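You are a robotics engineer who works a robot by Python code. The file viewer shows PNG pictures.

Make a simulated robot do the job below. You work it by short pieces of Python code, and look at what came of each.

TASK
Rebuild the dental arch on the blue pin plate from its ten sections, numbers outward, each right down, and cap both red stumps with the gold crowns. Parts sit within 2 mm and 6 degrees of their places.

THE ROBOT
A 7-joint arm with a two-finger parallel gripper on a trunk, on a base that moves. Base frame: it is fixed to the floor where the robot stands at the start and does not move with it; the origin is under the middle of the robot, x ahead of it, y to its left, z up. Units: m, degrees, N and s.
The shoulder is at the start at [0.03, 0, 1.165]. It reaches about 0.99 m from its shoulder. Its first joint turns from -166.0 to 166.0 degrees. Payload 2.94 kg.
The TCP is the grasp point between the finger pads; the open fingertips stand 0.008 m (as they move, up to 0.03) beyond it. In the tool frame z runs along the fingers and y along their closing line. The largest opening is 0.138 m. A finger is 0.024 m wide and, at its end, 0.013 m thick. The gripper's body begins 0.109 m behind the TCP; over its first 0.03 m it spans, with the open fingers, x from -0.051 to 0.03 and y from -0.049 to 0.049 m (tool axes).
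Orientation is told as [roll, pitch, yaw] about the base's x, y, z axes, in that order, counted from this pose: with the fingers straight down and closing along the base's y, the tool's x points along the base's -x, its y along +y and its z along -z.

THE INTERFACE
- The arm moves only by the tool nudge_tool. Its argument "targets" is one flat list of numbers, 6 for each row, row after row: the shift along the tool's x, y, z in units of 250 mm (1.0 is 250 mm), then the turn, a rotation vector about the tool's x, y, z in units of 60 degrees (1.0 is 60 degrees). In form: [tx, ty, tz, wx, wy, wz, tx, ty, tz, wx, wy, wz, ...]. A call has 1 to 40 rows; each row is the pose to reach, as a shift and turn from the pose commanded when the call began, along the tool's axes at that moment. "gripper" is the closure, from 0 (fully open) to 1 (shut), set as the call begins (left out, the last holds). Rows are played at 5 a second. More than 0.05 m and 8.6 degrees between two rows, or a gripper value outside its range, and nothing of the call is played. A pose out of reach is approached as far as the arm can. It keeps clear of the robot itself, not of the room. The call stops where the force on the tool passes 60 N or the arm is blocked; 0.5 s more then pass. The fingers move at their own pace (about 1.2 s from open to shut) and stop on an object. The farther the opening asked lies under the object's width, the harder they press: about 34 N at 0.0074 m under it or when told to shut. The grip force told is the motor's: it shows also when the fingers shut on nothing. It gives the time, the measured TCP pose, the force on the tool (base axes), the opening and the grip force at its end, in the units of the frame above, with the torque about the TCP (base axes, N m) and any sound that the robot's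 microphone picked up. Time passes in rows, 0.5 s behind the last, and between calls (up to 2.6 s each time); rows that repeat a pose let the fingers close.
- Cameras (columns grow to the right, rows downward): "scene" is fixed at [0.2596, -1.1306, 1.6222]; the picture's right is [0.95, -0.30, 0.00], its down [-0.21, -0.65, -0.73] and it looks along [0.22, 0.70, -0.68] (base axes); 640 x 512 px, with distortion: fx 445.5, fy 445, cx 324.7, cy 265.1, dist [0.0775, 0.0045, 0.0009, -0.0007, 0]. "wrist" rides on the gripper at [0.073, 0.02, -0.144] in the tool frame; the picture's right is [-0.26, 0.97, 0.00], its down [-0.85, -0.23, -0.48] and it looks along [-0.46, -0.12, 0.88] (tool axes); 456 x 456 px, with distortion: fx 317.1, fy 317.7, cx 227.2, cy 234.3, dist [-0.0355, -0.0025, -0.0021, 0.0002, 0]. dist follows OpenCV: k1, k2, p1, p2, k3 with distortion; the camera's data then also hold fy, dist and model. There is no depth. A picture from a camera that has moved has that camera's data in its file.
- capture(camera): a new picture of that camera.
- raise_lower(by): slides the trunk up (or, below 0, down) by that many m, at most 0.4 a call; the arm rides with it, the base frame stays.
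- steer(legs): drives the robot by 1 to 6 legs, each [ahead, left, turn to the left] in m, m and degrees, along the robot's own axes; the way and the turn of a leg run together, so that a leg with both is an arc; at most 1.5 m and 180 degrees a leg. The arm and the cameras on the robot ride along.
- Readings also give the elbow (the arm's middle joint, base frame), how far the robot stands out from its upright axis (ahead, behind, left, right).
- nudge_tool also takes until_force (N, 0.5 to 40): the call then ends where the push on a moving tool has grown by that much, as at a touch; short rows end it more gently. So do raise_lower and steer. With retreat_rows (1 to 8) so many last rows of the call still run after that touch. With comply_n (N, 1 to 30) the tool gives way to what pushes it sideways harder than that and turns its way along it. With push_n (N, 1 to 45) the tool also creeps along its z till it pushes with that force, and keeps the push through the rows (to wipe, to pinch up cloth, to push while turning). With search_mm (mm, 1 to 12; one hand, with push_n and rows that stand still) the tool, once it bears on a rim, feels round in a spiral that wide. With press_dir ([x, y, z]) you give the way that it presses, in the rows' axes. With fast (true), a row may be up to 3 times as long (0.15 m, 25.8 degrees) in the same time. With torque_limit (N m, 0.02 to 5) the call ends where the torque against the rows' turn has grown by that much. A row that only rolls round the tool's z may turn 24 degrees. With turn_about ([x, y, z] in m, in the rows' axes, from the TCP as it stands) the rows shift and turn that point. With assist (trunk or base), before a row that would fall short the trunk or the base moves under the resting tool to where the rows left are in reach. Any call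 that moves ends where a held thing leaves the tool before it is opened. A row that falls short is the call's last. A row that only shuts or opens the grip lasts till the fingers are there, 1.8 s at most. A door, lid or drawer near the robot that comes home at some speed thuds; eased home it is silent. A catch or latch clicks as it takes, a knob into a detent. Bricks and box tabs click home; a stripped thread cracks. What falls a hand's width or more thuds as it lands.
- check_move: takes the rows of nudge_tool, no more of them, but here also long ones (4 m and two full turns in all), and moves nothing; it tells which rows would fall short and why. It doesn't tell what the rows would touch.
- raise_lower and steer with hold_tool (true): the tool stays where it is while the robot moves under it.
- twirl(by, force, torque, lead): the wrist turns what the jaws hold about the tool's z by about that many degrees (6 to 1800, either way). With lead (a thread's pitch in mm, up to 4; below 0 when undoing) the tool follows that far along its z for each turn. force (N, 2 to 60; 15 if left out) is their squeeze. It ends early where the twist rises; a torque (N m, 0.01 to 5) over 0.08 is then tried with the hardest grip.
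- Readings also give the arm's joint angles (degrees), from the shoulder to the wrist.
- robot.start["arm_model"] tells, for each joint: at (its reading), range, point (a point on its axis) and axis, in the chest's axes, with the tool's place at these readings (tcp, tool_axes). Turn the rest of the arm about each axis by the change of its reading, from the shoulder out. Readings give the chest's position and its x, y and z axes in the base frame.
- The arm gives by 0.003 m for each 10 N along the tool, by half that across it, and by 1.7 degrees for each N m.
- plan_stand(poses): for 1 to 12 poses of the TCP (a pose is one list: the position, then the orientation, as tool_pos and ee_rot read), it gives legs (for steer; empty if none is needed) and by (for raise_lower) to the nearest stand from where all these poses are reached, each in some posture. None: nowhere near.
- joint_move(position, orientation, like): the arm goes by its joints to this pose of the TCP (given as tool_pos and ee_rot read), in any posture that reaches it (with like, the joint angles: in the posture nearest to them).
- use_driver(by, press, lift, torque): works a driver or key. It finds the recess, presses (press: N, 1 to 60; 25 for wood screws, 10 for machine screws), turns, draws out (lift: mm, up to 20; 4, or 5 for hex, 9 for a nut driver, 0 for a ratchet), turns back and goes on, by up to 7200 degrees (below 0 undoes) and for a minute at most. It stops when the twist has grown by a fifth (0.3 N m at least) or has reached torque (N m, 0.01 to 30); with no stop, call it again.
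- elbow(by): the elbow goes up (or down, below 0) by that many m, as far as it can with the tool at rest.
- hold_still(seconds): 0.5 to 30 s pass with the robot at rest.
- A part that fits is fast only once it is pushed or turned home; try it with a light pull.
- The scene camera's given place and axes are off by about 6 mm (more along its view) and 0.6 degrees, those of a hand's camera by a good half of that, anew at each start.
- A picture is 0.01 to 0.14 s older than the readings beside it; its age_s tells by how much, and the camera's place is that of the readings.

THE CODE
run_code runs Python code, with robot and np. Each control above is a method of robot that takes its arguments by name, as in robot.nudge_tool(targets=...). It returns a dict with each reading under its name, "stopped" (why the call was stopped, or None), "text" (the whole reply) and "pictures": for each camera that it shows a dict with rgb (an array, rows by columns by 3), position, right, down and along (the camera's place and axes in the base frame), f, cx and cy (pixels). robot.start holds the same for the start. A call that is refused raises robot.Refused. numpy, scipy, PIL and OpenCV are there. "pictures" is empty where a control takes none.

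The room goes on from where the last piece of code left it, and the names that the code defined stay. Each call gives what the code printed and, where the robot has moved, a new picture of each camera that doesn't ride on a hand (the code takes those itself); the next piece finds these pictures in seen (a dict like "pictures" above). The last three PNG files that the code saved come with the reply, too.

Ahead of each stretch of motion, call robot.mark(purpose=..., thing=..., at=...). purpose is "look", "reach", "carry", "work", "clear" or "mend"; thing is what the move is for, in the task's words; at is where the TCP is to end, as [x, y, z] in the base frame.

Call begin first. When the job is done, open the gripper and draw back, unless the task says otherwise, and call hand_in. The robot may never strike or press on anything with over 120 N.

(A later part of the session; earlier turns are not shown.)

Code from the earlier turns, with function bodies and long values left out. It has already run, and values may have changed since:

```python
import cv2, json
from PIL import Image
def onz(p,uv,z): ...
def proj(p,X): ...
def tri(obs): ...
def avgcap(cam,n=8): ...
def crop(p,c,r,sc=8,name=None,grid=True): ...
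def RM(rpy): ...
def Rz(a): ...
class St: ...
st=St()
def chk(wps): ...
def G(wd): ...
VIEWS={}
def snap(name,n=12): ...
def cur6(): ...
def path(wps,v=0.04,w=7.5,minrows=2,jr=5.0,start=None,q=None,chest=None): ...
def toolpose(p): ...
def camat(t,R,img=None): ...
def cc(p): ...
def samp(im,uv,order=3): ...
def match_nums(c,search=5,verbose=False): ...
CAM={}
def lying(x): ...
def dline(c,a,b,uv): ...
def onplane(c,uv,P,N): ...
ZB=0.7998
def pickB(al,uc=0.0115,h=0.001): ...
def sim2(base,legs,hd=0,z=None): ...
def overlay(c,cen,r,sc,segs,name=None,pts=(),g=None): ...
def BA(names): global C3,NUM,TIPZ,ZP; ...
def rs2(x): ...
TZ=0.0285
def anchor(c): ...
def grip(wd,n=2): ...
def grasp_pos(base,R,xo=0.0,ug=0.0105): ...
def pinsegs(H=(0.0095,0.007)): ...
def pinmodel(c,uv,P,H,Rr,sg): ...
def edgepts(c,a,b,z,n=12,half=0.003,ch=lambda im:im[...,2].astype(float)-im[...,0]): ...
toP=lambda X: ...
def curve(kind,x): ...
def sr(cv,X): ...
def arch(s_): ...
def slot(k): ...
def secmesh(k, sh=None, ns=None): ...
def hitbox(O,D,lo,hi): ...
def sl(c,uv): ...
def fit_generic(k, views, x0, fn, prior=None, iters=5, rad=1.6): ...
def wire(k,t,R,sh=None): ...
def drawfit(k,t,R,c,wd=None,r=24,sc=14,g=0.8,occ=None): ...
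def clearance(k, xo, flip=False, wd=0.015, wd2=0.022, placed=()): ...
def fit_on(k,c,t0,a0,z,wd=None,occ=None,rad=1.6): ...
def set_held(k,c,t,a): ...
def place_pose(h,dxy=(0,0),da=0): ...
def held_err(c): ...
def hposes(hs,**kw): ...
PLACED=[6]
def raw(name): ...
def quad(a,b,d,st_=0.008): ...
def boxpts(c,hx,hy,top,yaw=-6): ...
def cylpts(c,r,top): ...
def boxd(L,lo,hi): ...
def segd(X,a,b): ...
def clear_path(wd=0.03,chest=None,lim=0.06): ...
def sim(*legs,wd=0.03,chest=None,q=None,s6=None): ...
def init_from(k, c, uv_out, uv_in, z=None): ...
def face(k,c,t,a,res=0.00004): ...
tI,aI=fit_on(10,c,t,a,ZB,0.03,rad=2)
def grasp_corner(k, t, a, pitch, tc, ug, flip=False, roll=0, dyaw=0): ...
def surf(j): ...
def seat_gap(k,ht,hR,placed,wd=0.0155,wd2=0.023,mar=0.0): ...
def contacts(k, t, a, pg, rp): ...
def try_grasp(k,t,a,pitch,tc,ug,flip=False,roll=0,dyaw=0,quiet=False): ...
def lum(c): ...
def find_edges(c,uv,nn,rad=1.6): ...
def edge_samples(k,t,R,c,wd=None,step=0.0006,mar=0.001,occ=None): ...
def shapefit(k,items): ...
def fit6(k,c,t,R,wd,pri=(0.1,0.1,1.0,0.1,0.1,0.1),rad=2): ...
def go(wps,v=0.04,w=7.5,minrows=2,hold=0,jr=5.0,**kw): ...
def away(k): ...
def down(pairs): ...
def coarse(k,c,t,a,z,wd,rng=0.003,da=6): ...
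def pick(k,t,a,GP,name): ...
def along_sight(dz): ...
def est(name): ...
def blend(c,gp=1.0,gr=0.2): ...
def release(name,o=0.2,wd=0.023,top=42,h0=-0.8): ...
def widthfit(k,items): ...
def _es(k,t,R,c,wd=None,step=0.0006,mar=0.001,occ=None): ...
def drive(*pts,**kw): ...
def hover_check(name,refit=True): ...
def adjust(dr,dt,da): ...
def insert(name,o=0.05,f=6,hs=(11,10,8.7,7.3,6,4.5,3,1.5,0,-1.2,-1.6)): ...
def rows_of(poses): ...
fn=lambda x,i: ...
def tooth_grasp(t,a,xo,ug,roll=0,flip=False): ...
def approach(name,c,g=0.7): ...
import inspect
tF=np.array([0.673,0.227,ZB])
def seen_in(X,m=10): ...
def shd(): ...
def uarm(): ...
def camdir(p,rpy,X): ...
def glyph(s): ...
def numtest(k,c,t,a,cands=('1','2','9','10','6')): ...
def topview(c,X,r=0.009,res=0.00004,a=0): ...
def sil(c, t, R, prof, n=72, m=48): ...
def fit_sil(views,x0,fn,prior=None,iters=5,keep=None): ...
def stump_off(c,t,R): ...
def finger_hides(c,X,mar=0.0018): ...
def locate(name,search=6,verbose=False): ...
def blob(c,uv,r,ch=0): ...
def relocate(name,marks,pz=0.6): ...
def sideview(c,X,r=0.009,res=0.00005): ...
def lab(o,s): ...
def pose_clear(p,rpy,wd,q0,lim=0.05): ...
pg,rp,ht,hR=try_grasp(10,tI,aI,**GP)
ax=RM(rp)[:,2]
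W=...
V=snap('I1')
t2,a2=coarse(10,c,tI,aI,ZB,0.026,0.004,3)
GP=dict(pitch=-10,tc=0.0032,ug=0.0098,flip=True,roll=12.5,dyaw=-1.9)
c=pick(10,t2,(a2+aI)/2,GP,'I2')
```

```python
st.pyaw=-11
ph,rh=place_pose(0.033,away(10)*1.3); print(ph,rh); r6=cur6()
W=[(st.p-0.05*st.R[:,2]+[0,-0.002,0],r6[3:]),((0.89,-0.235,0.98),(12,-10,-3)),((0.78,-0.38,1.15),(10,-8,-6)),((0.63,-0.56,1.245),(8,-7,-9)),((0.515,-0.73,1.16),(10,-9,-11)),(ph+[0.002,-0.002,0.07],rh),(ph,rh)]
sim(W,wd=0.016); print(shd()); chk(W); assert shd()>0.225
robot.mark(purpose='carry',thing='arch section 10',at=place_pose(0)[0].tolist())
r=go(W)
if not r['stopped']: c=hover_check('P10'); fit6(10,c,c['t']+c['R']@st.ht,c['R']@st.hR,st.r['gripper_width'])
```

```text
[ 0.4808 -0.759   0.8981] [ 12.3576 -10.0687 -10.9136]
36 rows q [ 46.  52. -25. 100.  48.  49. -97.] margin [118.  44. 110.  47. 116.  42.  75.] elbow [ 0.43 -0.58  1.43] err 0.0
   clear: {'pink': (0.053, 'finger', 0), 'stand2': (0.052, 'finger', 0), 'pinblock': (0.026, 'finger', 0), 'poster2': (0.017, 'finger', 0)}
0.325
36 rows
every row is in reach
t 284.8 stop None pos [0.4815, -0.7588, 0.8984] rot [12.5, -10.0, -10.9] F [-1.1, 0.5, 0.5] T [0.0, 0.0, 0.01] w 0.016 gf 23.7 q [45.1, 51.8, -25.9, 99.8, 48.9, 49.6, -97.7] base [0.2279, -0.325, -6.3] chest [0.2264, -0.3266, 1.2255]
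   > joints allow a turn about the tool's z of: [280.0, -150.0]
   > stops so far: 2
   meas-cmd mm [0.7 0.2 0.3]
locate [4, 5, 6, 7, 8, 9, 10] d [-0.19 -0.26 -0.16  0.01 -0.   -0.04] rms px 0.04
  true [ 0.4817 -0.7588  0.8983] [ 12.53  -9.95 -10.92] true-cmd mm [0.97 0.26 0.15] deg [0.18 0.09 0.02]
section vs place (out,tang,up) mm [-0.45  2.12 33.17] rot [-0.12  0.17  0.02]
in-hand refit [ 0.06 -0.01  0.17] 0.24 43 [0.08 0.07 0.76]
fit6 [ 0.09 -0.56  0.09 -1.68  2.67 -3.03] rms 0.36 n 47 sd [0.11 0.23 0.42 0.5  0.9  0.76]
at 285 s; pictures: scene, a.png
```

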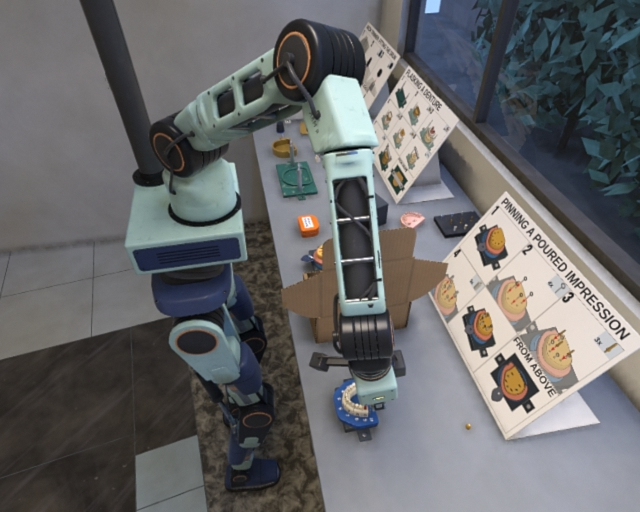

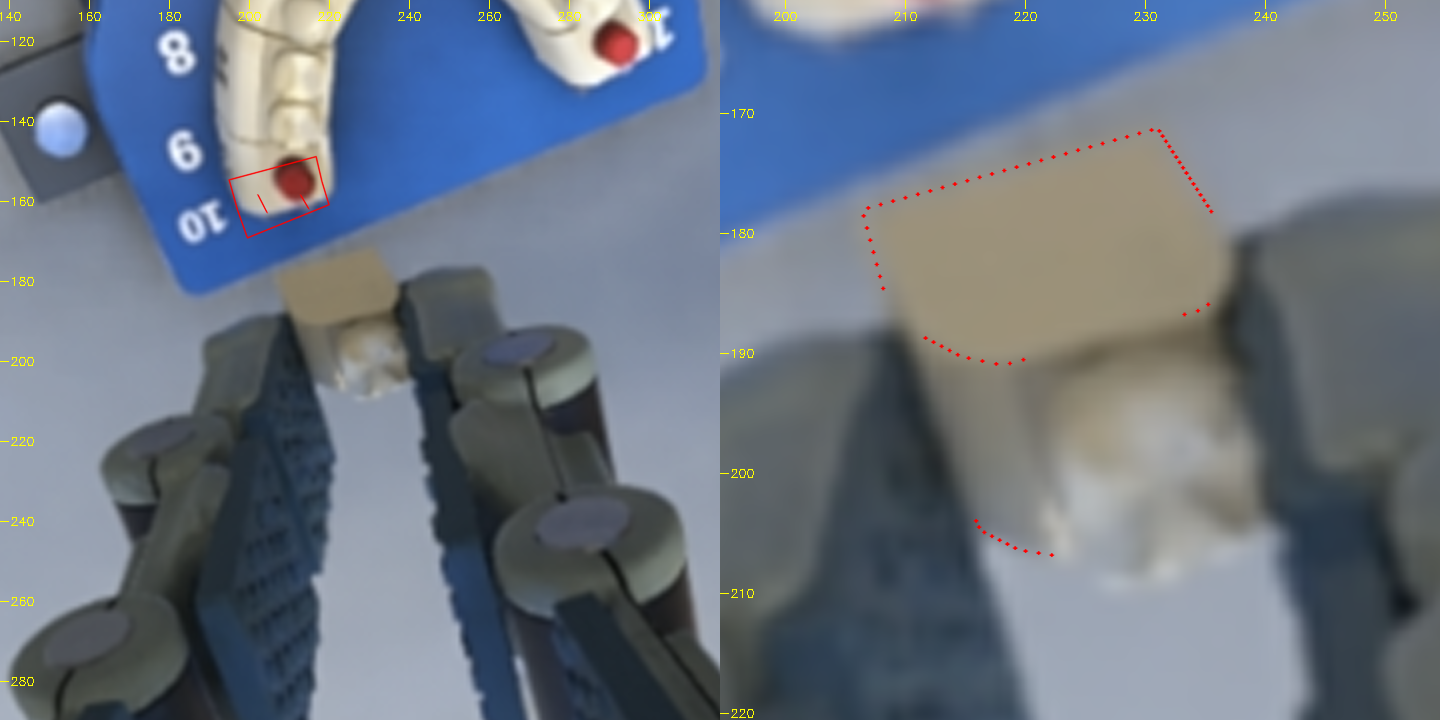

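```python
along_sight(-0.0009)
c=approach('P10b',c)
```

```text
t 286.4 stop None pos [0.4798, -0.7577, 0.875] rot [12.5, -10.0, -10.9] F [0.1, 0.8, -0.1] T [0.0, 0.01, -0.04] w 0.016 gf 24.5 q [46.3, 54.4, -24.3, 99.2, 50.2, 47.6, -99.2] base [0.2279, -0.325, -6.3] chest [0.2264, -0.3267, 1.2255]
   > joints allow a turn about the tool's z of: [280.0, -150.0]
   > stops so far: 2
   meas-cmd mm [-0.2  1.  -0.8]
locate [4, 5, 6, 7, 8, 9, 10] d [-0.38  0.07  0.44  0.01 -0.01  0.04] rms px 0.06
  true [ 0.4799 -0.7579  0.8756] [ 12.49 -10.   -10.93] true-cmd mm [-0.06  0.86 -0.2 ] deg [0.15 0.04 0.01]
section vs place (out,tang,up) mm [-0.92 -0.21 11.32] rot [-0.07  0.14  0.01]
at 286 s; pictures: scene, a.png
```

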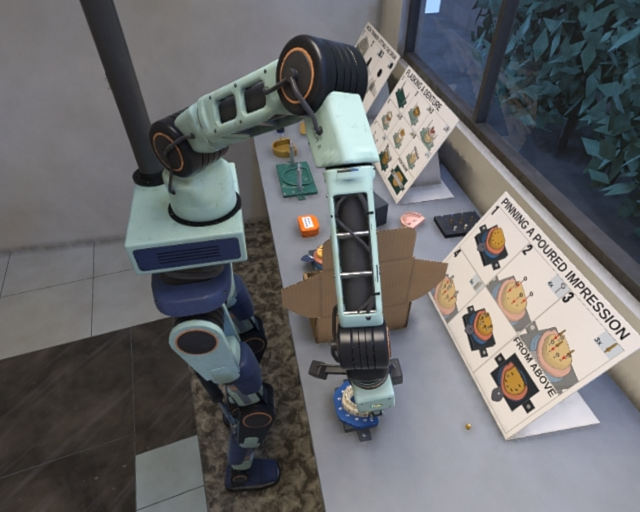

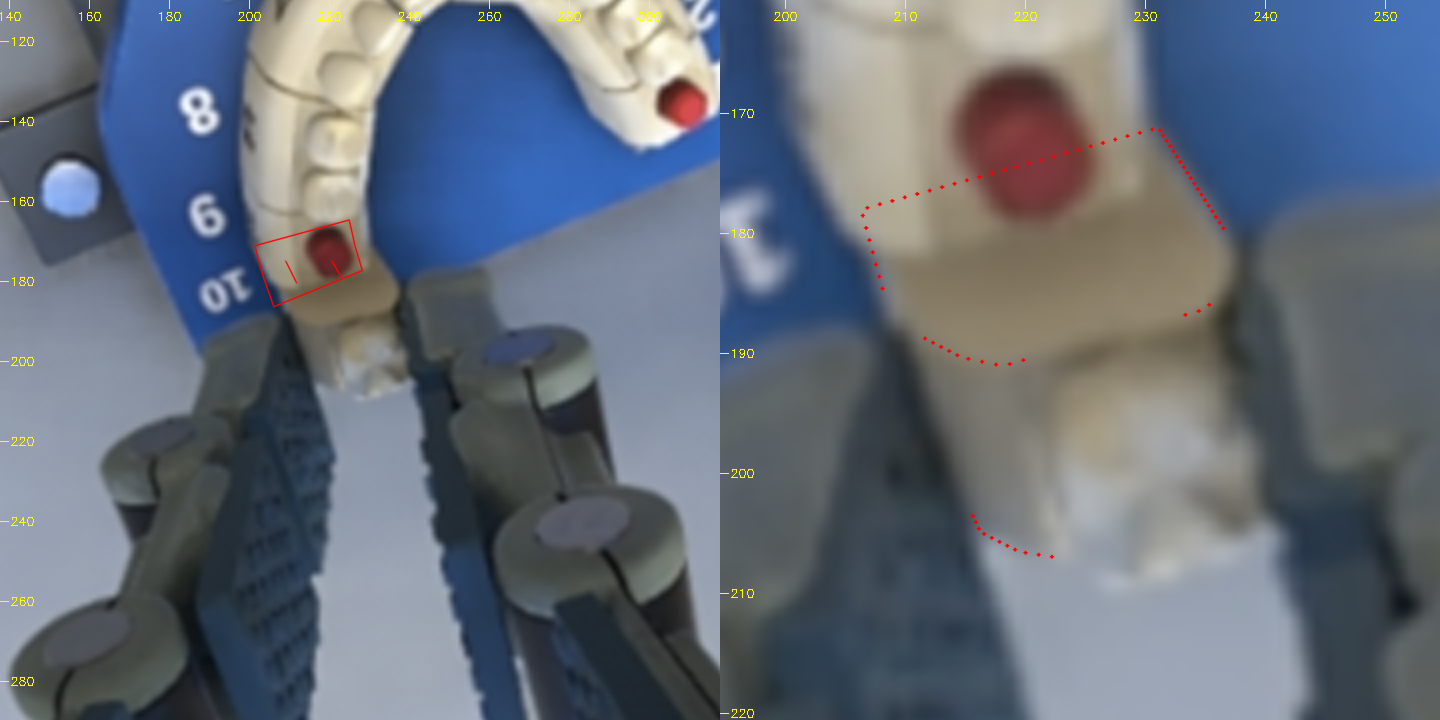

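```python
blend(c,0.8); c=insert('P10c',o=0.05,f=5,hs=(11.2,10.7,9.8,8.7,7.3,6,4.5,3,1.5,0,-0.8,-1.0))
```

```text
t 289.6 stop stopped in row 12: the force on the tool changed by as much as was asked; the commanded pose now lies on the row's line, as far along as the tool got pos [0.4797, -0.7589, 0.8645] rot [12.5, -9.9, -10.9] F [0.0, 0.1, 0.6] T [0.01, -0.01, -0.01] w 0.016 gf 24.2 q [47.0, 55.7, -23.6, 98.6, 50.6, 46.8, -99.7] base [0.2279, -0.325, -6.3] chest [0.2264, -0.3266, 1.2255]
   > joints allow a turn about the tool's z of: [280.0, -150.0]
   > stops so far: 2
   > stopped in row 12: the force on the tool changed by as much as was asked; the commanded pose now lies on the row's line, as far along as the tool got
   meas-cmd mm [0. 0. 0.]
locate [4, 5, 6, 7, 8, 9] d [ 0.03 -0.61  0.05 -0.01 -0.02  0.01] rms px 0.07
  true [ 0.4794 -0.7591  0.8651] [ 12.49  -9.94 -10.94] true-cmd mm [-0.28 -0.24  0.6 ] deg [-0.01 -0.04 -0.04]
section vs place (out,tang,up) mm [ 0.43 -0.53  0.85] rot [-0.12  0.14 -0.  ]
at 290 s; pictures: scene, a.png
```

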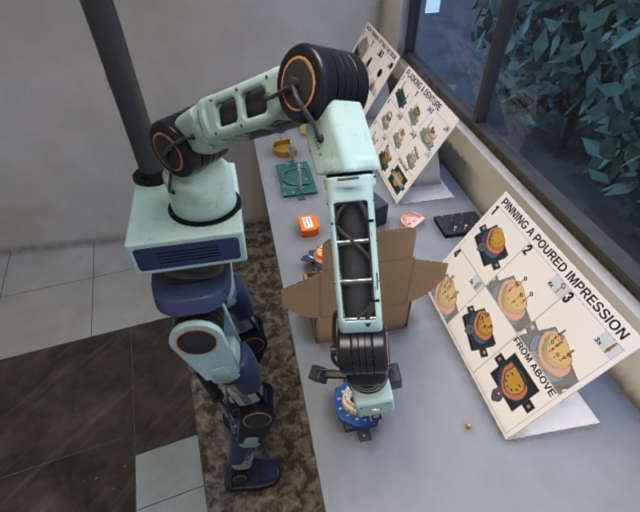

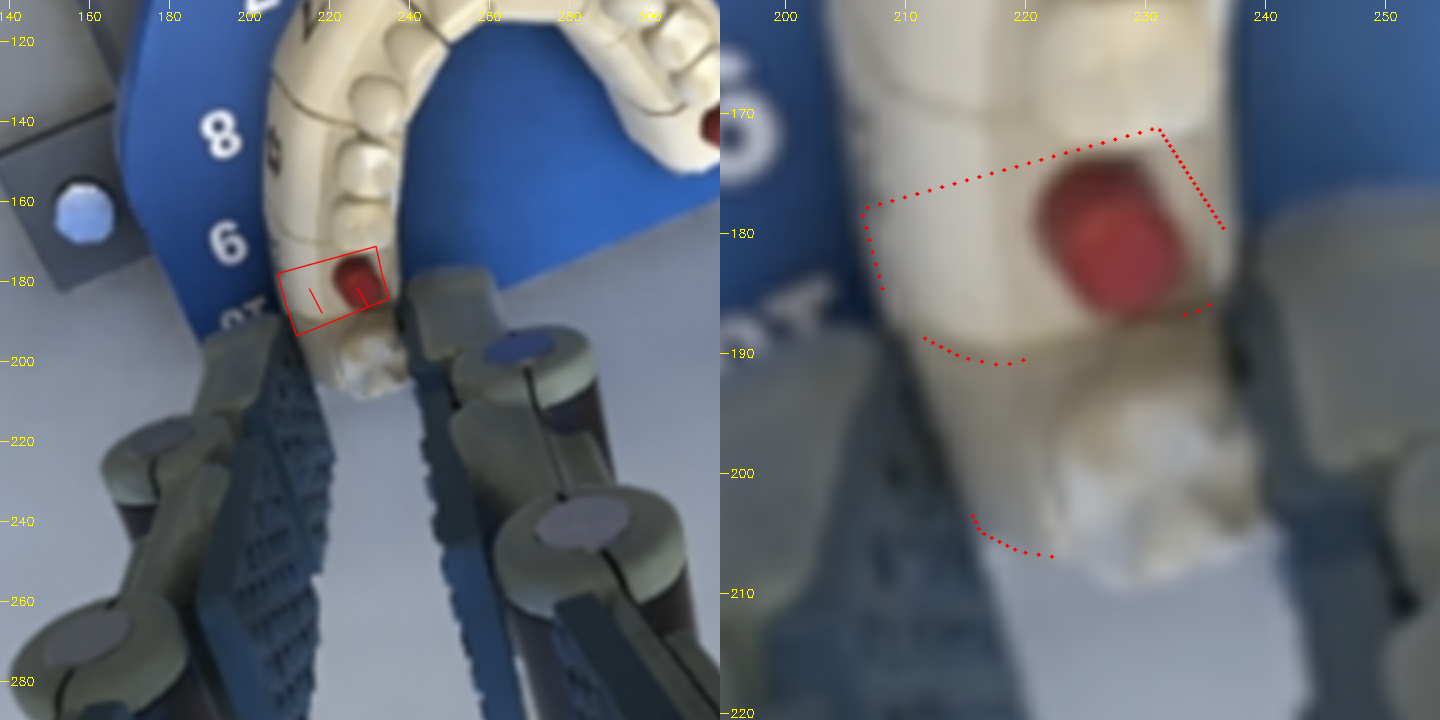

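```python
blend(c,1,1); along_sight(0.0009); t_,R_=held_err(c); st.bias=(t_-slot(10)[0])[:2]
c=release('P10d',o=0.0,h0=(t_-slot(10)[0])[2]*1000); st.bias=np.zeros(2)
```

```text
section vs place (out,tang,up) mm [ 0.34 -0.08  0.02] rot [-0.12  0.14 -0.  ]
t 291.3 stop None pos [0.48, -0.7585, 0.9069] rot [12.4, -10.4, -10.9] F [-0.1, -0.6, -0.1] T [-0.02, -0.02, 0.0] w 0.0227 gf 0.0 q [45.9, 50.4, -25.2, 100.3, 48.0, 49.5, -97.5] base [0.2279, -0.3249, -6.3] chest [0.2264, -0.3265, 1.2255]
   > joints allow a turn about the tool's z of: [280.0, -150.0]
   > stops so far: 2
   meas-cmd mm [ 0.6  0.5 -0.2]
locate [4, 5, 6, 7, 8, 9, 10] d [-0.55 -0.35  0.08  0.   -0.01  0.01] rms px 0.06
  true [ 0.4804 -0.7593  0.9063] [ 12.35 -10.46 -10.93] true-cmd mm [ 1.07 -0.27 -0.77] deg [-0.09 -0.38 -0.02]
at 291 s; pictures: scene, a.png
```

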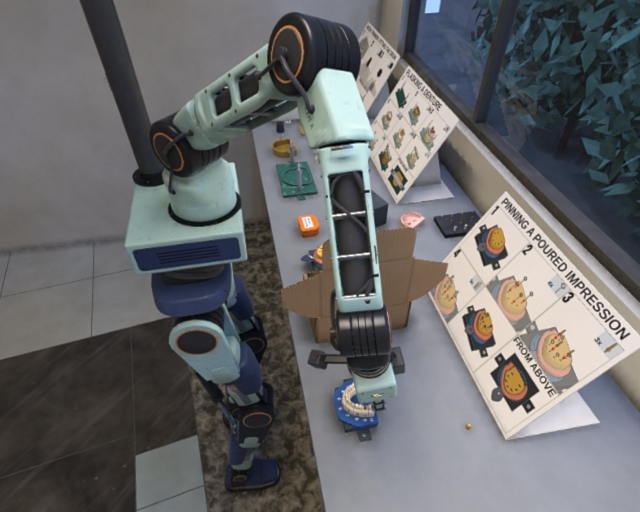

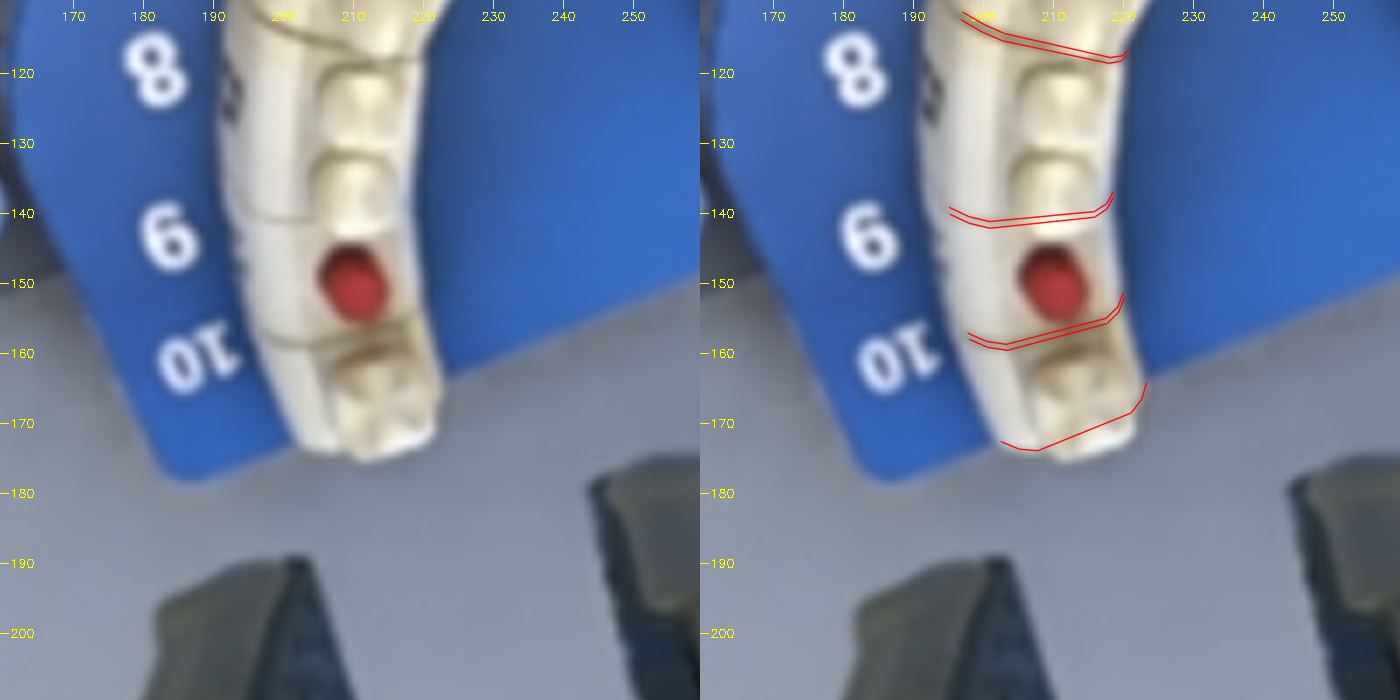

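```python
ims=[]
for n_ in('H4','V2','D1'):
    tf,af=coarse(1,CAM[n_],tF,15,ZB,None,0.005,12); ims.append(drawfit(1,tf,Rz(af),CAM[n_],None,20,11))
    if n_=='H4': tF1,aF=tf,af
Image.fromarray(np.hstack(ims)).save('a.png'); Image.fromarray(np.hstack([CAM[n_]['rgb'] for n_ in('V2','V3','H4')])).save('b.png')
GP=dict(pitch=12,tc=0.004-0.0236*np.cos(np.radians(12)),ug=0.0052)
pg,rp,ht,hR=try_grasp(1,tF1,aF,**GP); print(pg,rp)
W=[((0.485,-0.755,0.99),(11,-9,-13)),((0.53,-0.71,1.16),(6,-4,-22)),((0.6,-0.55,1.235),(0,0,-38)),((0.65,-0.25,1.18),(0,4,-55)),((0.675,0.12,1.02),(0,10,-70)),(pg+[0,-0.008,0.075],rp),(pg+[0,0,0.032],rp)]
sim(W,[(pg,rp)]); sim(W); print(shd()); chk(W)
```

```text
fit [671.71 224.45  15.37] rms 0.2 n 65 sd [0.12 0.06 0.59]
fit [672.87 224.81  15.94] rms 0.16 n 24 sd [0.26 0.24 2.05]
fit [673.44 226.9   18.5 ] rms 0.22 n 38 sd [0.18 0.42 2.11]
(12, np.float64(-0.019084283377317813), 0.0052, 0, 0) width 15.1  t-4.3..4.0 u8.5..13.9 t-4.4..4.0 u8.5..13.9 stands high by {}
[0.6752 0.2114 0.8353] [  0.      12.     -74.6252]
40 rows q [-60.  71. -12.  56.  28.  50. 108.] margin [104.  47. 101.  37. 116.  43.  64.] elbow [ 0.47 -0.05  1.31] err 0.0001
   clear: {'denture': (0.022, 'tip', 149), 'post2': (0.046, 'finger', 149), 'green': (0.028, 'tip', 149)}
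4 rows q [-60.  75. -11.  54.  28.  48. 107.] margin [104.  43. 135.  52. 136.  65.  64.] elbow [ 0.47 -0.05  1.29] err 0.0001
   clear: {'denture': (0.022, 'tip', 0), 'green': (0.004, 'tip', 136), 'post2': (0.046, 'finger', 149)}
40 rows q [-60.  71. -12.  56.  28.  50. 108.] margin [104.  47. 101.  37. 116.  43.  64.] elbow [ 0.47 -0.05  1.31] err 0.0001
   clear: {'denture': (0.022, 'tip', 149), 'post2': (0.046, 'finger', 149), 'green': (0.028, 'tip', 149)}
0.3
40 rows
every row is in reach
at 291 s; pictures: scene, a.png, b.png
```

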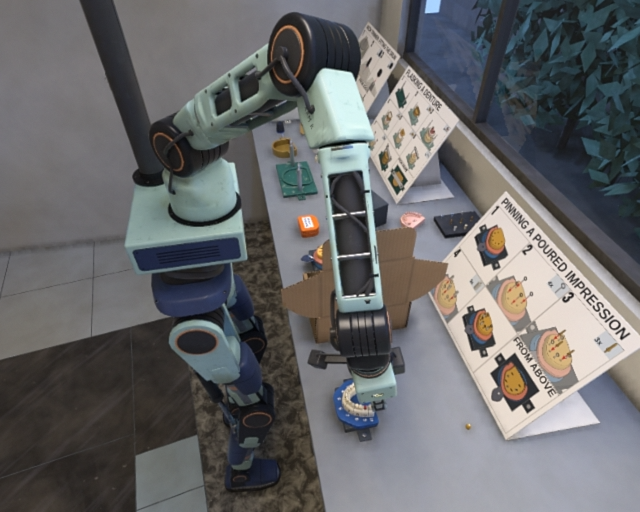

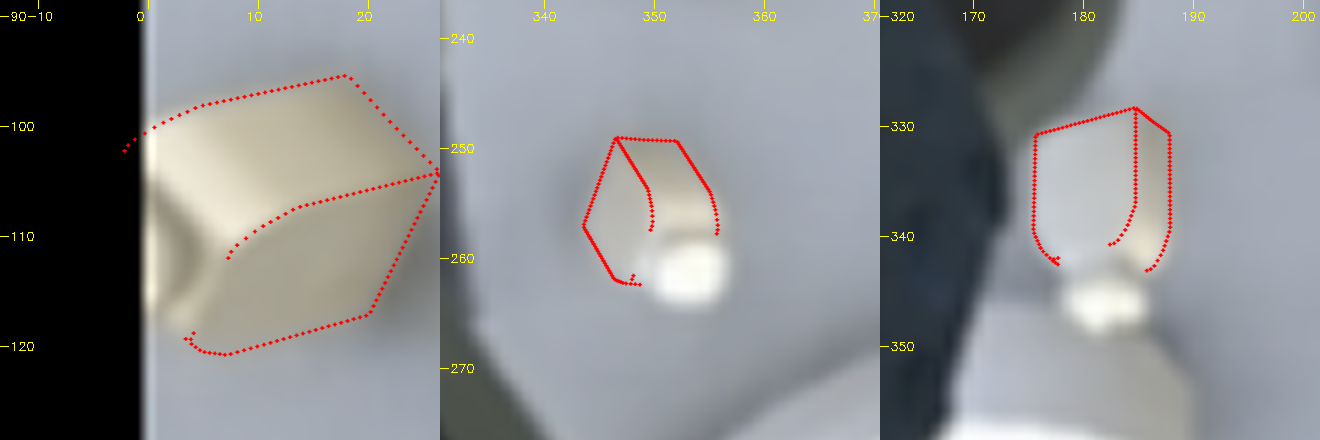

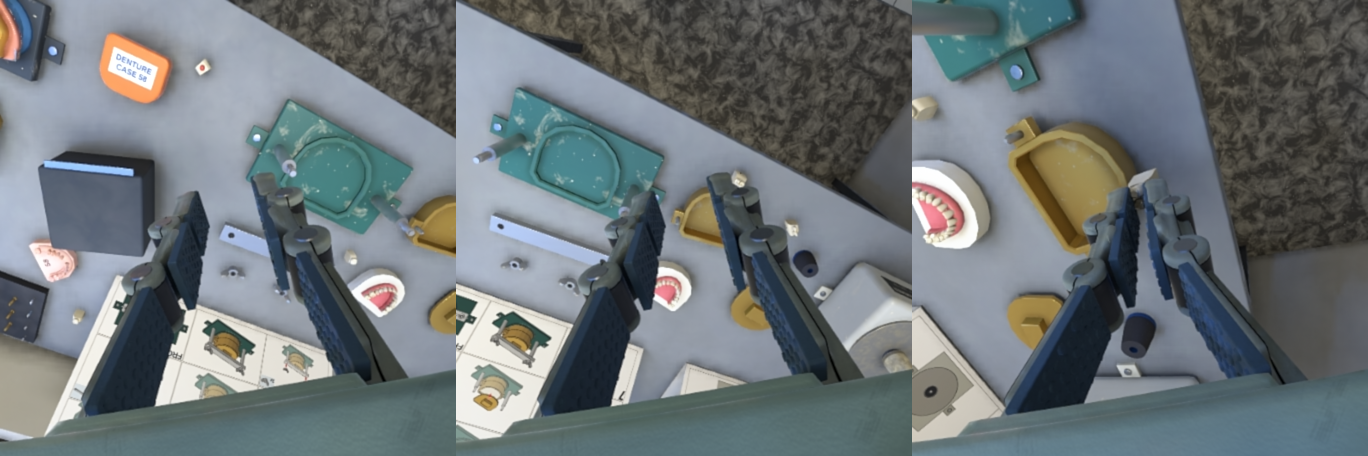

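```python
robot.mark(purpose='reach',thing='arch section 1',at=pg.tolist())
r=go(W)
V=snap('F1'); c=est('F1'); wd=st.r['gripper_width']
t2,a2=coarse(1,c,tF1,aF,ZB,wd,0.004,3)
Image.fromarray(np.hstack([cv2.resize(V['rgb'],(720,720),interpolation=cv2.INTER_CUBIC),drawfit(1,t2,Rz(a2),c,wd,30,12)])).save('a.png')
```

```text
t 299.7 stop None pos [0.6772, 0.2129, 0.8632] rot [0.3, 11.8, -74.4] F [-0.8, 1.0, 0.6] T [0.0, 0.02, 0.0] w 0.0227 gf 0.1 q [-59.7, 71.1, -10.7, 56.1, 26.2, 49.0, 108.5] base [0.2279, -0.3249, -6.3] chest [0.2293, -0.3269, 1.2255]
   > joints allow a turn about the tool's z of: [70.0, -320.0]
   > stops so far: 2
   meas-cmd mm [ 2.   1.5 -4.1]
dz read -3.0 gain 0.96 dxy [2.1 0.9] drot [-0.2  -0.32  0.1 ]
fit [671.1  225.38  15.27] rms 0.25 n 49 sd [0.06 0.07 0.79]
at 300 s; pictures: scene, a.png
```

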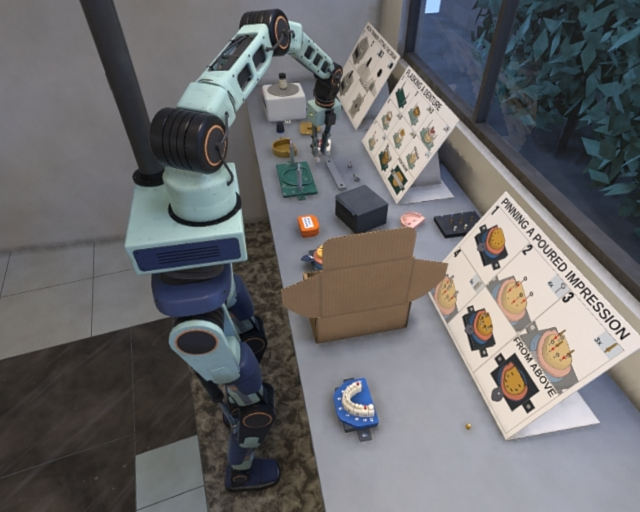

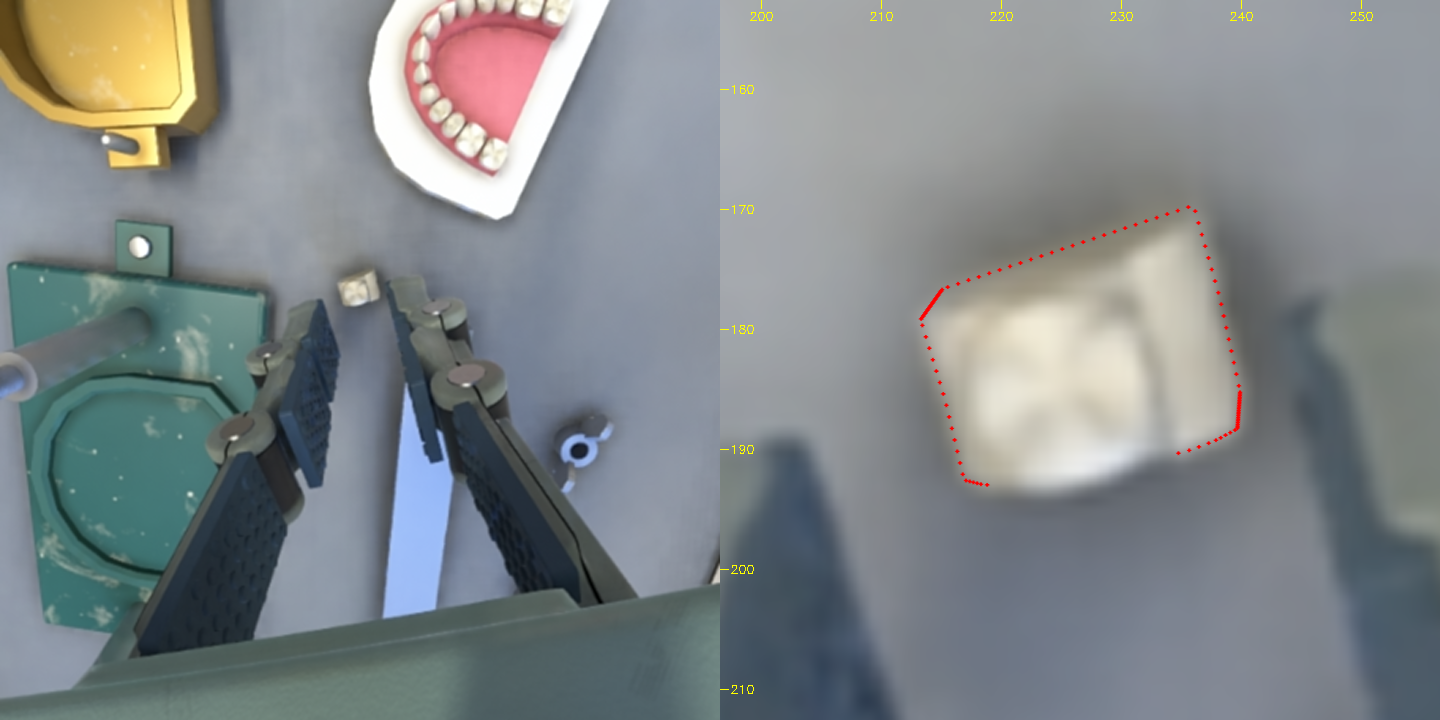

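```python
V=snap('F1b'); print(toolpose(V)[0],toolpose(VIEWS['F1'])[0],st.p)
pg,rp,ht,hR=try_grasp(1,t2,a2,**GP); R=RM(rp)
fing=[np.array([[x,s*y,TZ] for x,y in((-.012,.0075),(.012,.0075),(.012,.0245),(-.012,.0245),(-.012,.0075))])@R.T+pg for s in(1,-1)]
Xb=np.array([0.70,0.19,0.803]); ss=sorted(seen_in(Xb),key=lambda s:s[2]); print(ss)
sc=robot.capture(camera='scene')['pictures']['scene']
ims=[lab(overlay(CAM[s[0]],s[1],45,4,fing),s[0]) for s in ss[:7]]+[crop(sc,(325,160),18,10)]
while len(ims)<8: ims.append(ims[-1])
Image.fromarray(np.vstack([np.hstack(ims[:4]),np.hstack(ims[4:8])])).save('a.png')
```

```text
[0.6774 0.2124 0.8643] [0.6774 0.2124 0.8643] [0.6752 0.2114 0.8645]
(12, np.float64(-0.019084283377317813), 0.0052, 0, 0) width 15.1  t-4.3..4.0 u8.5..13.9 t-4.4..4.0 u8.5..13.9 stands high by {}
[('F1', array([268., 232.]), np.float64(0.224), 107, 73), ('D3', array([395., 402.]), np.float64(0.349), -124, 30), ('D2', array([378., 370.]), np.float64(0.367), -124, 34), ('E2', array([296., 422.]), np.float64(0.442), -130, 27), ('E1', array([417., 419.]), np.float64(0.445), -143, 27), ('D1', array([157., 323.]), np.float64(0.464), -108, 28), ('V3', array([146., 254.]), np.float64(0.508), 174, 55), ('V2', array([321., 262.]), np.float64(0.52), -132, 53), ('A1', array([137., 390.]), np.float64(1.009), -101, 14), ('B1', array([433., 358.]), np.float64(1.212), -108, 7)]
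at 300 s; pictures: a.png
```

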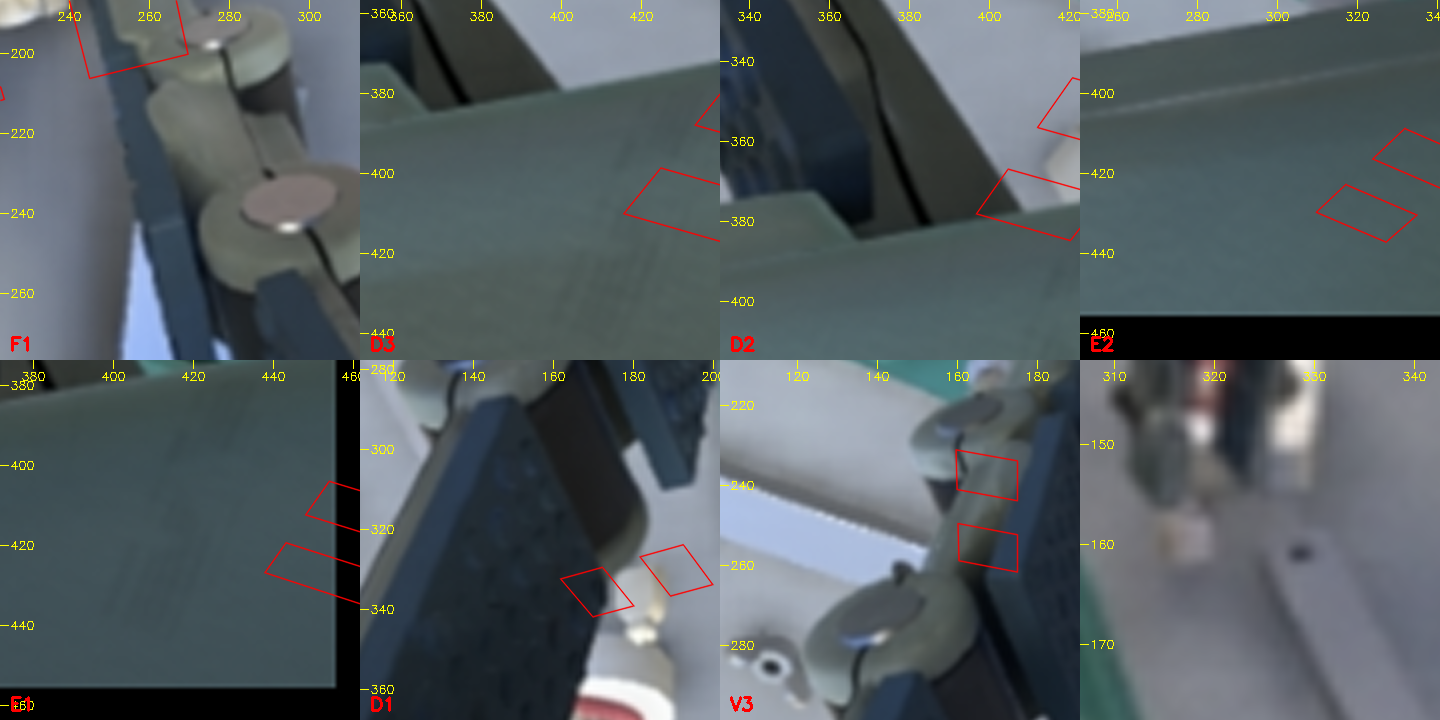

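```python
scn=avgcap('scene',8)
for z in(0.803,0.806,0.809,0.812):
    a_,b_=onz(CAM['F1'],(256.3,250),z),onz(CAM['F1'],(243.3,388),z); e_=(a_-b_)/np.linalg.norm(a_-b_)
    v1,v2=onz(CAM['V3'],(104,239.5),z),onz(CAM['V3'],(152,256),z)
    off=np.array([317.2,159.0])-proj(scn,t2+[0,0,0.012])[0]
    s1,s2_=onz(scn,np.array([324.3,159.8])-off,z),onz(scn,np.array([331,158.3])-off,z)
    print(z,a_.round(4),'V3 off mm',[round(np.cross(e_,v-a_)[2]*1e3,1) for v in(v1,v2)],'scene',s1.round(3),s2_.round(3),round(np.cross(e_,s1-a_)[2]*1e3,1),off.round(1))
print(fing[0].round(4))
Image.fromarray(np.hstack([crop(scn,(330,170),28,12),crop(CAM['V3'],(90,240),(84,84),4)])).save('a.png')
```

```text
0.803 [0.6923 0.1767 0.803 ] V3 off mm [np.float64(-7.1), np.float64(-7.2)] scene [0.698 0.227 0.803] [0.724 0.23  0.803] -3.4 [-1.8 -1.3]
0.806 [0.6922 0.1778 0.806 ] V3 off mm [np.float64(-5.3), np.float64(-5.3)] scene [0.697 0.222 0.806] [0.723 0.225 0.806] -2.2 [-1.8 -1.3]
0.809 [0.692  0.1789 0.809 ] V3 off mm [np.float64(-3.4), np.float64(-3.4)] scene [0.695 0.217 0.809] [0.721 0.22  0.809] -1.1 [-1.8 -1.3]
0.812 [0.6918 0.18   0.812 ] V3 off mm [np.float64(-1.5), np.float64(-1.6)] scene [0.693 0.212 0.812] [0.719 0.215 0.812] 0.1 [-1.8 -1.3]
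[[0.6834 0.2087 0.805 ]
 [0.6772 0.2314 0.8099]
 [0.6936 0.2359 0.8099]
 [0.6998 0.2132 0.805 ]
 [0.6834 0.2087 0.805 ]]
at 300 s; pictures: a.png
```

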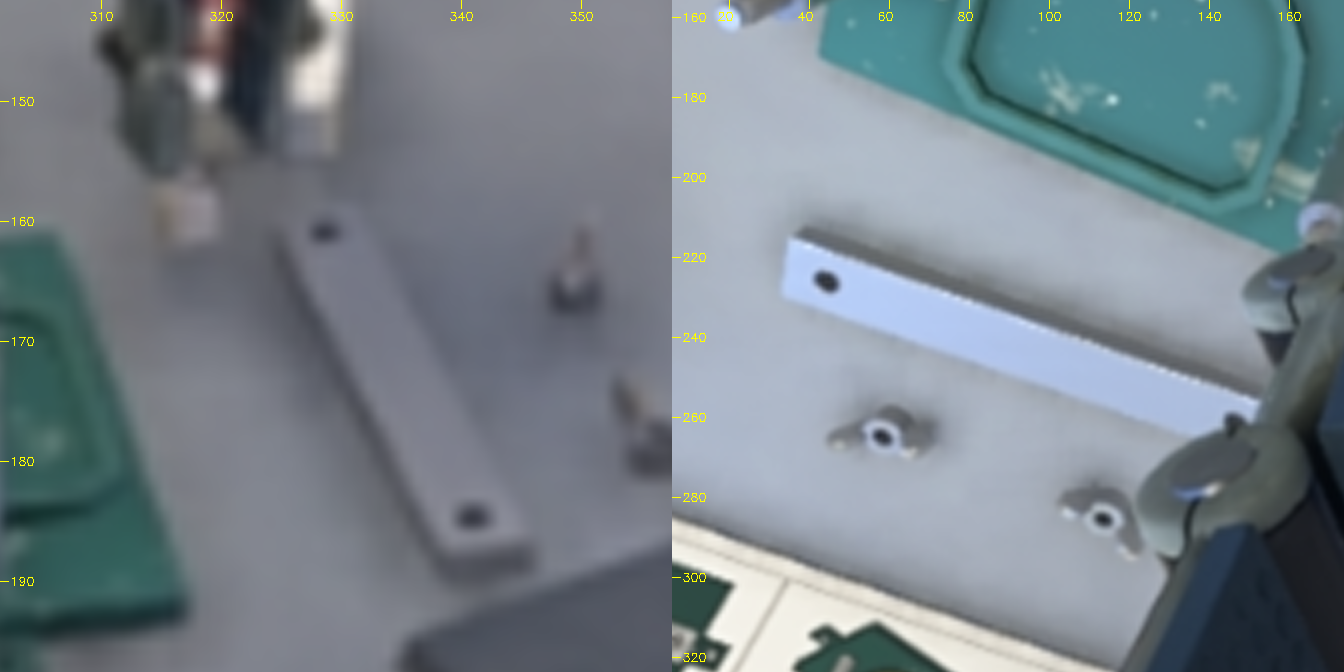

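```python
for z in(0.810,0.812,0.814):
    h1,h2,e1=[onz(CAM['V3'],u,z) for u in((44.3,226.2),(146,261.8),(34.7,222.7))]; cn=onz(CAM['V3'],(36.2,215.3),z)
    u_=(h2-h1)/np.linalg.norm(h2-h1); L_=np.linalg.norm(h2-h1)+2*np.linalg.norm(h1-e1)
    print(z,h1,h2,round(np.linalg.norm(h2-h1),4),round(L_,4),'corner',cn+u_*L_)
Xh=onz(CAM['V3'],(44.3,226.2),0.812); ss=[s for s in seen_in(Xh) if s[0] in('V2','E0','V1','E2','W1','D2','V3')]; 
def dark(c,uv,r):
    c2=dict(rgb=255-c['rgb']); return blob(c2,uv,r,1)
obs=[(CAM[s[0]],dark(CAM[s[0]],s[1],5)) for s in ss if s[0] in('V2','E0','E2','V3')]; print([s[0] for s in ss],tri(obs))
Image.fromarray(np.hstack([lab(overlay(CAM[s[0]],s[1],14,7,[],pts=[Xh]),s[0]) for s in ss])).save('a.png')
# wing nut as a tie between V3 and the present picture
for z in(0.808,0.812): print(onz(CAM['V3'],(113.7,285.4),z),onz(CAM['F1'],dark(CAM['F1'],(366.5,285.5),8),z))
```

```text
0.81 [0.7001 0.0384 0.81  ] [0.7094 0.1939 0.81  ] 0.1558 0.1839 corner [0.6969 0.2093 0.81  ]
0.812 [0.6987 0.0393 0.812 ] [0.708 0.194 0.812] 0.155 0.183 corner [0.6955 0.2093 0.812 ]
0.814 [0.6973 0.0402 0.814 ] [0.7065 0.1941 0.814 ] 0.1542 0.1821 corner [0.6941 0.2094 0.814 ]
['W1', 'V1', 'D2', 'V2', 'V3', 'E0', 'E2'] (array([0.6983, 0.0391, 0.8114]), [array([0.2, 0. ]), array([ 0.2, -0.2]), array([-0.1, -0.1]), array([-0.4,  0.5])])
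[0.7745 0.1541 0.808 ] [0.7715 0.1539 0.808 ]
[0.771  0.1547 0.812 ] [0.7698 0.1559 0.812 ]
at 300 s; pictures: a.png
```

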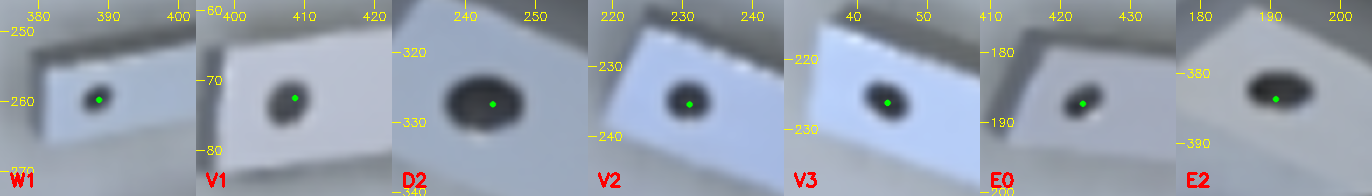

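```python
cb=np.array([0.694,0.2103,0.812])
for tn in(0.007,0.008,0.009):
    GP=dict(pitch=11,tc=tn-0.0236*np.cos(np.radians(11)),ug=0.0066)
    pg,rp,ht,hR=try_grasp(1,t2,a2,**GP); print('bar corner in tool',((cb-pg)@RM(rp)*1e3).round(1),seat_gap(1,ht,hR,PLACED,0.0149))
print('green corner',((onz(CAM['F1'],(168,185),0.812)-pg)@RM(rp)*1e3).round(1),((onz(CAM['F1'],(169,212),0.812)-pg)@RM(rp)*1e3).round(1))
```

```text
(11, np.float64(-0.01616640152936487), 0.0066, 0, 0) width 15.1  t-4.3..4.3 u9.0..13.9 t-4.4..4.4 u9.0..13.9 stands high by {2: 2.5}
bar corner in tool [-15.1  18.2  22.2] {2: 2.7}
(11, np.float64(-0.015166401529364867), 0.0066, 0, 0) width 15.1  t-4.3..4.3 u9.0..13.9 t-4.4..4.4 u9.0..13.9 stands high by {2: 2.7}
bar corner in tool [-16.   18.2  22. ] {2: 3.0}
(11, np.float64(-0.014166401529364868), 0.0066, 0, 0) width 15.1  t-4.3..4.3 u9.0..13.9 t-4.4..4.4 u8.5..13.9 stands high by {2: 3.0}
bar corner in tool [-17.   18.2  21.8] {2: 3.2}
green corner [ 11.  -37.4  27.2] [ -6.  -42.2  23.9]
at 300 s; pictures: none, as the robot has not moved
```

```python
exec(inspect.getsource(pick).replace("v=0.009,quiet=True","v=0.009,quiet=True,until_force=4"))
GP=dict(pitch=11,tc=0.0073-0.0236*np.cos(np.radians(11)),ug=0.0064)
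c=pick(1,t2,a2,GP,'F2')
```

```text
(11, np.float64(-0.015866401529364867), 0.0064, 0, 0) width 15.1  t-4.3..4.3 u9.0..13.9 t-4.4..4.4 u9.0..13.9 stands high by {2: 2.7}
t 302.3 stop None pos [0.676, 0.2157, 0.8358] rot [-0.1, 11.2, -74.6] F [-0.1, 0.6, -0.1] T [0.0, 0.04, 0.0] w 0.015 gf 24.5 q [-59.9, 75.4, -10.8, 51.8, 26.1, 49.3, 109.6] base [0.2279, -0.325, -6.3] chest [0.2292, -0.327, 1.2255]
   > mean force: [-0.11, -0.18, -0.12]
   > joints allow a turn about the tool's z of: [70.0, -310.0]
   > stops so far: 2
   meas-cmd mm [ 2.4 -0.3 -0.6]
Traceback (most recent call last):
  File "code133", line 3, in <module>
    c=pick(1,t2,a2,GP,'F2')
  File "code56", line 3, in est
    p=VIEWS[name]; t,R=toolpose(p); st.pz+=0.15**2+(3*np.linalg.norm((st.p-st.last)[:2]))**2; st.last=st.p.copy(); g=st.pz/(st.pz+0.65**2); dz=t[2]-st.p[2]; st.p=st.p+[0,0,g*dz]; st.pz*=1-g
                       ~~~~~~~~^^^
  File "code15", line 47, in toolpose
    return (np.array(p['r']['tool_pos'])+p['position']-R2@tn)/2,R
                                                       ~~^~~
ValueError: matmul: Input operand 1 does not have enough dimensions (has 0, gufunc core with signature (n?,k),(k,m?)->(n?,m?) requires 1)
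at 302 s; pictures: scene
```

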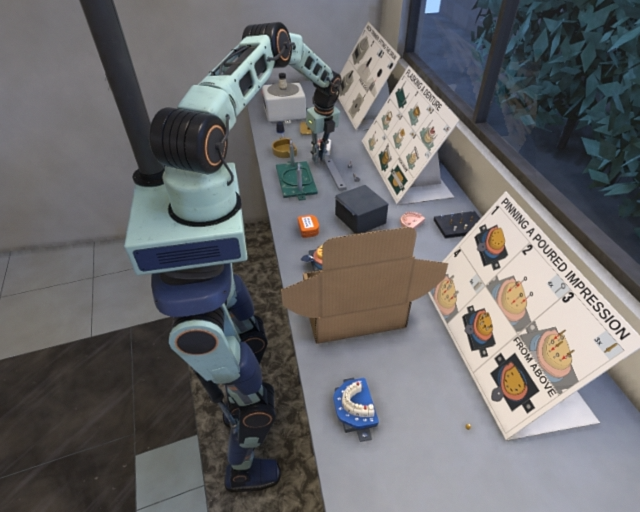

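```python
import linecache,types,dis
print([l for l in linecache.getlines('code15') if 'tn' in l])
used=set()
def names(co):
    s={i.argval for i in dis.get_instructions(co) if i.opname=='LOAD_GLOBAL'}
    for k_ in co.co_consts:
        if isinstance(k_,types.CodeType): s|=names(k_)
    return s
for k_,f_ in list(globals().items()):
    if isinstance(f_,types.FunctionType) and (f_.__code__.co_filename.startswith('code') or f_.__code__.co_filename=='<string>'): used|={(x_) for x_ in names(f_.__code__) if x_ in globals() and not callable(globals()[x_]) and not isinstance(globals()[x_],types.ModuleType)}
print(sorted(used))
```

```text
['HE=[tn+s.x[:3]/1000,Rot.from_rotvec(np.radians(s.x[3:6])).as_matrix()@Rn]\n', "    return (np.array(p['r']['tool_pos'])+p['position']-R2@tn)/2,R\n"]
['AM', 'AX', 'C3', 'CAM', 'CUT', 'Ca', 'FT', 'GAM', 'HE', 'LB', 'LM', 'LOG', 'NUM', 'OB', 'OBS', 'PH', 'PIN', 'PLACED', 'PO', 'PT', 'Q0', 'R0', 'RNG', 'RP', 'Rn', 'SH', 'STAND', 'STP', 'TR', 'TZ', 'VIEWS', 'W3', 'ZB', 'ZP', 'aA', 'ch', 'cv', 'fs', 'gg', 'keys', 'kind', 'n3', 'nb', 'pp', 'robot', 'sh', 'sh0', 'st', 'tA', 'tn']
at 302 s; pictures: none, as the robot has not moved
```

```python
tn=np.array([0.0725,0.020,-0.1445])
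c=est('F2'); wd=st.r['gripper_width']
t3,a3=coarse(1,c,t2,a2,ZB,wd,0.003,3); fit6(1,c,t3,Rz(a3),wd); set_held(1,c,t3,a3)
pg,rp,ht,hR=try_grasp(1,t2,a2,**GP,quiet=True)
print('in hand',st.ht,'planned',ht,seat_gap(1,st.ht,st.hR,PLACED,wd+0.0003))
Image.fromarray(drawfit(1,t3,Rz(a3),c,wd,26,14)).save('a.png')
st.pyaw=-2; ph,rh=place_pose(0.033,away(1)*1.3); print(ph,rh)
W=[(st.p+[0,0.002,0.06],cur6()[3:]),((0.675,0.12,1.02),(0,10,-68)),((0.66,-0.25,1.18),(0,4,-50)),((0.6,-0.55,1.24),(0,2,-30)),((0.52,-0.71,1.16),(0,6,-12)),(ph+[0.002,-0.003,0.07],rh),(ph,rh)]
sim(W,wd=0.015); print(shd()); chk(W)
```

```text
dz read -0.33 gain 0.5 dxy [2.5 0. ] drot [0.18 0.19 0.1 ]
fit [671.23 224.9   15.66] rms 0.1 n 26 sd [0.4  0.15 0.73]
fit6 [-0.04 -0.01  0.   -0.1   0.64 -0.07] rms 0.09 n 26 sd [0.45 0.09 0.4  0.43 3.38 0.79]
in hand [0.002  0.0002 0.0376] planned [0.0026 0.0001 0.0378] {}
[ 0.4936 -0.6968  0.8956] [-0.1397 11.2222 -2.085 ]
41 rows q [ 23.  49. -28. 108.  21.  36. -67.] margin [103.  43. 104.  38. 138.  40.  61.] elbow [ 0.5  -0.49  1.44] err 0.0
   clear: {'denture': (0.022, 'tip', 4), 'green': (0.009, 'tip', 0), 'post2': (0.043, 'finger', 4)}
0.299
41 rows
every row is in reach
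at 302 s; pictures: scene, a.png
```

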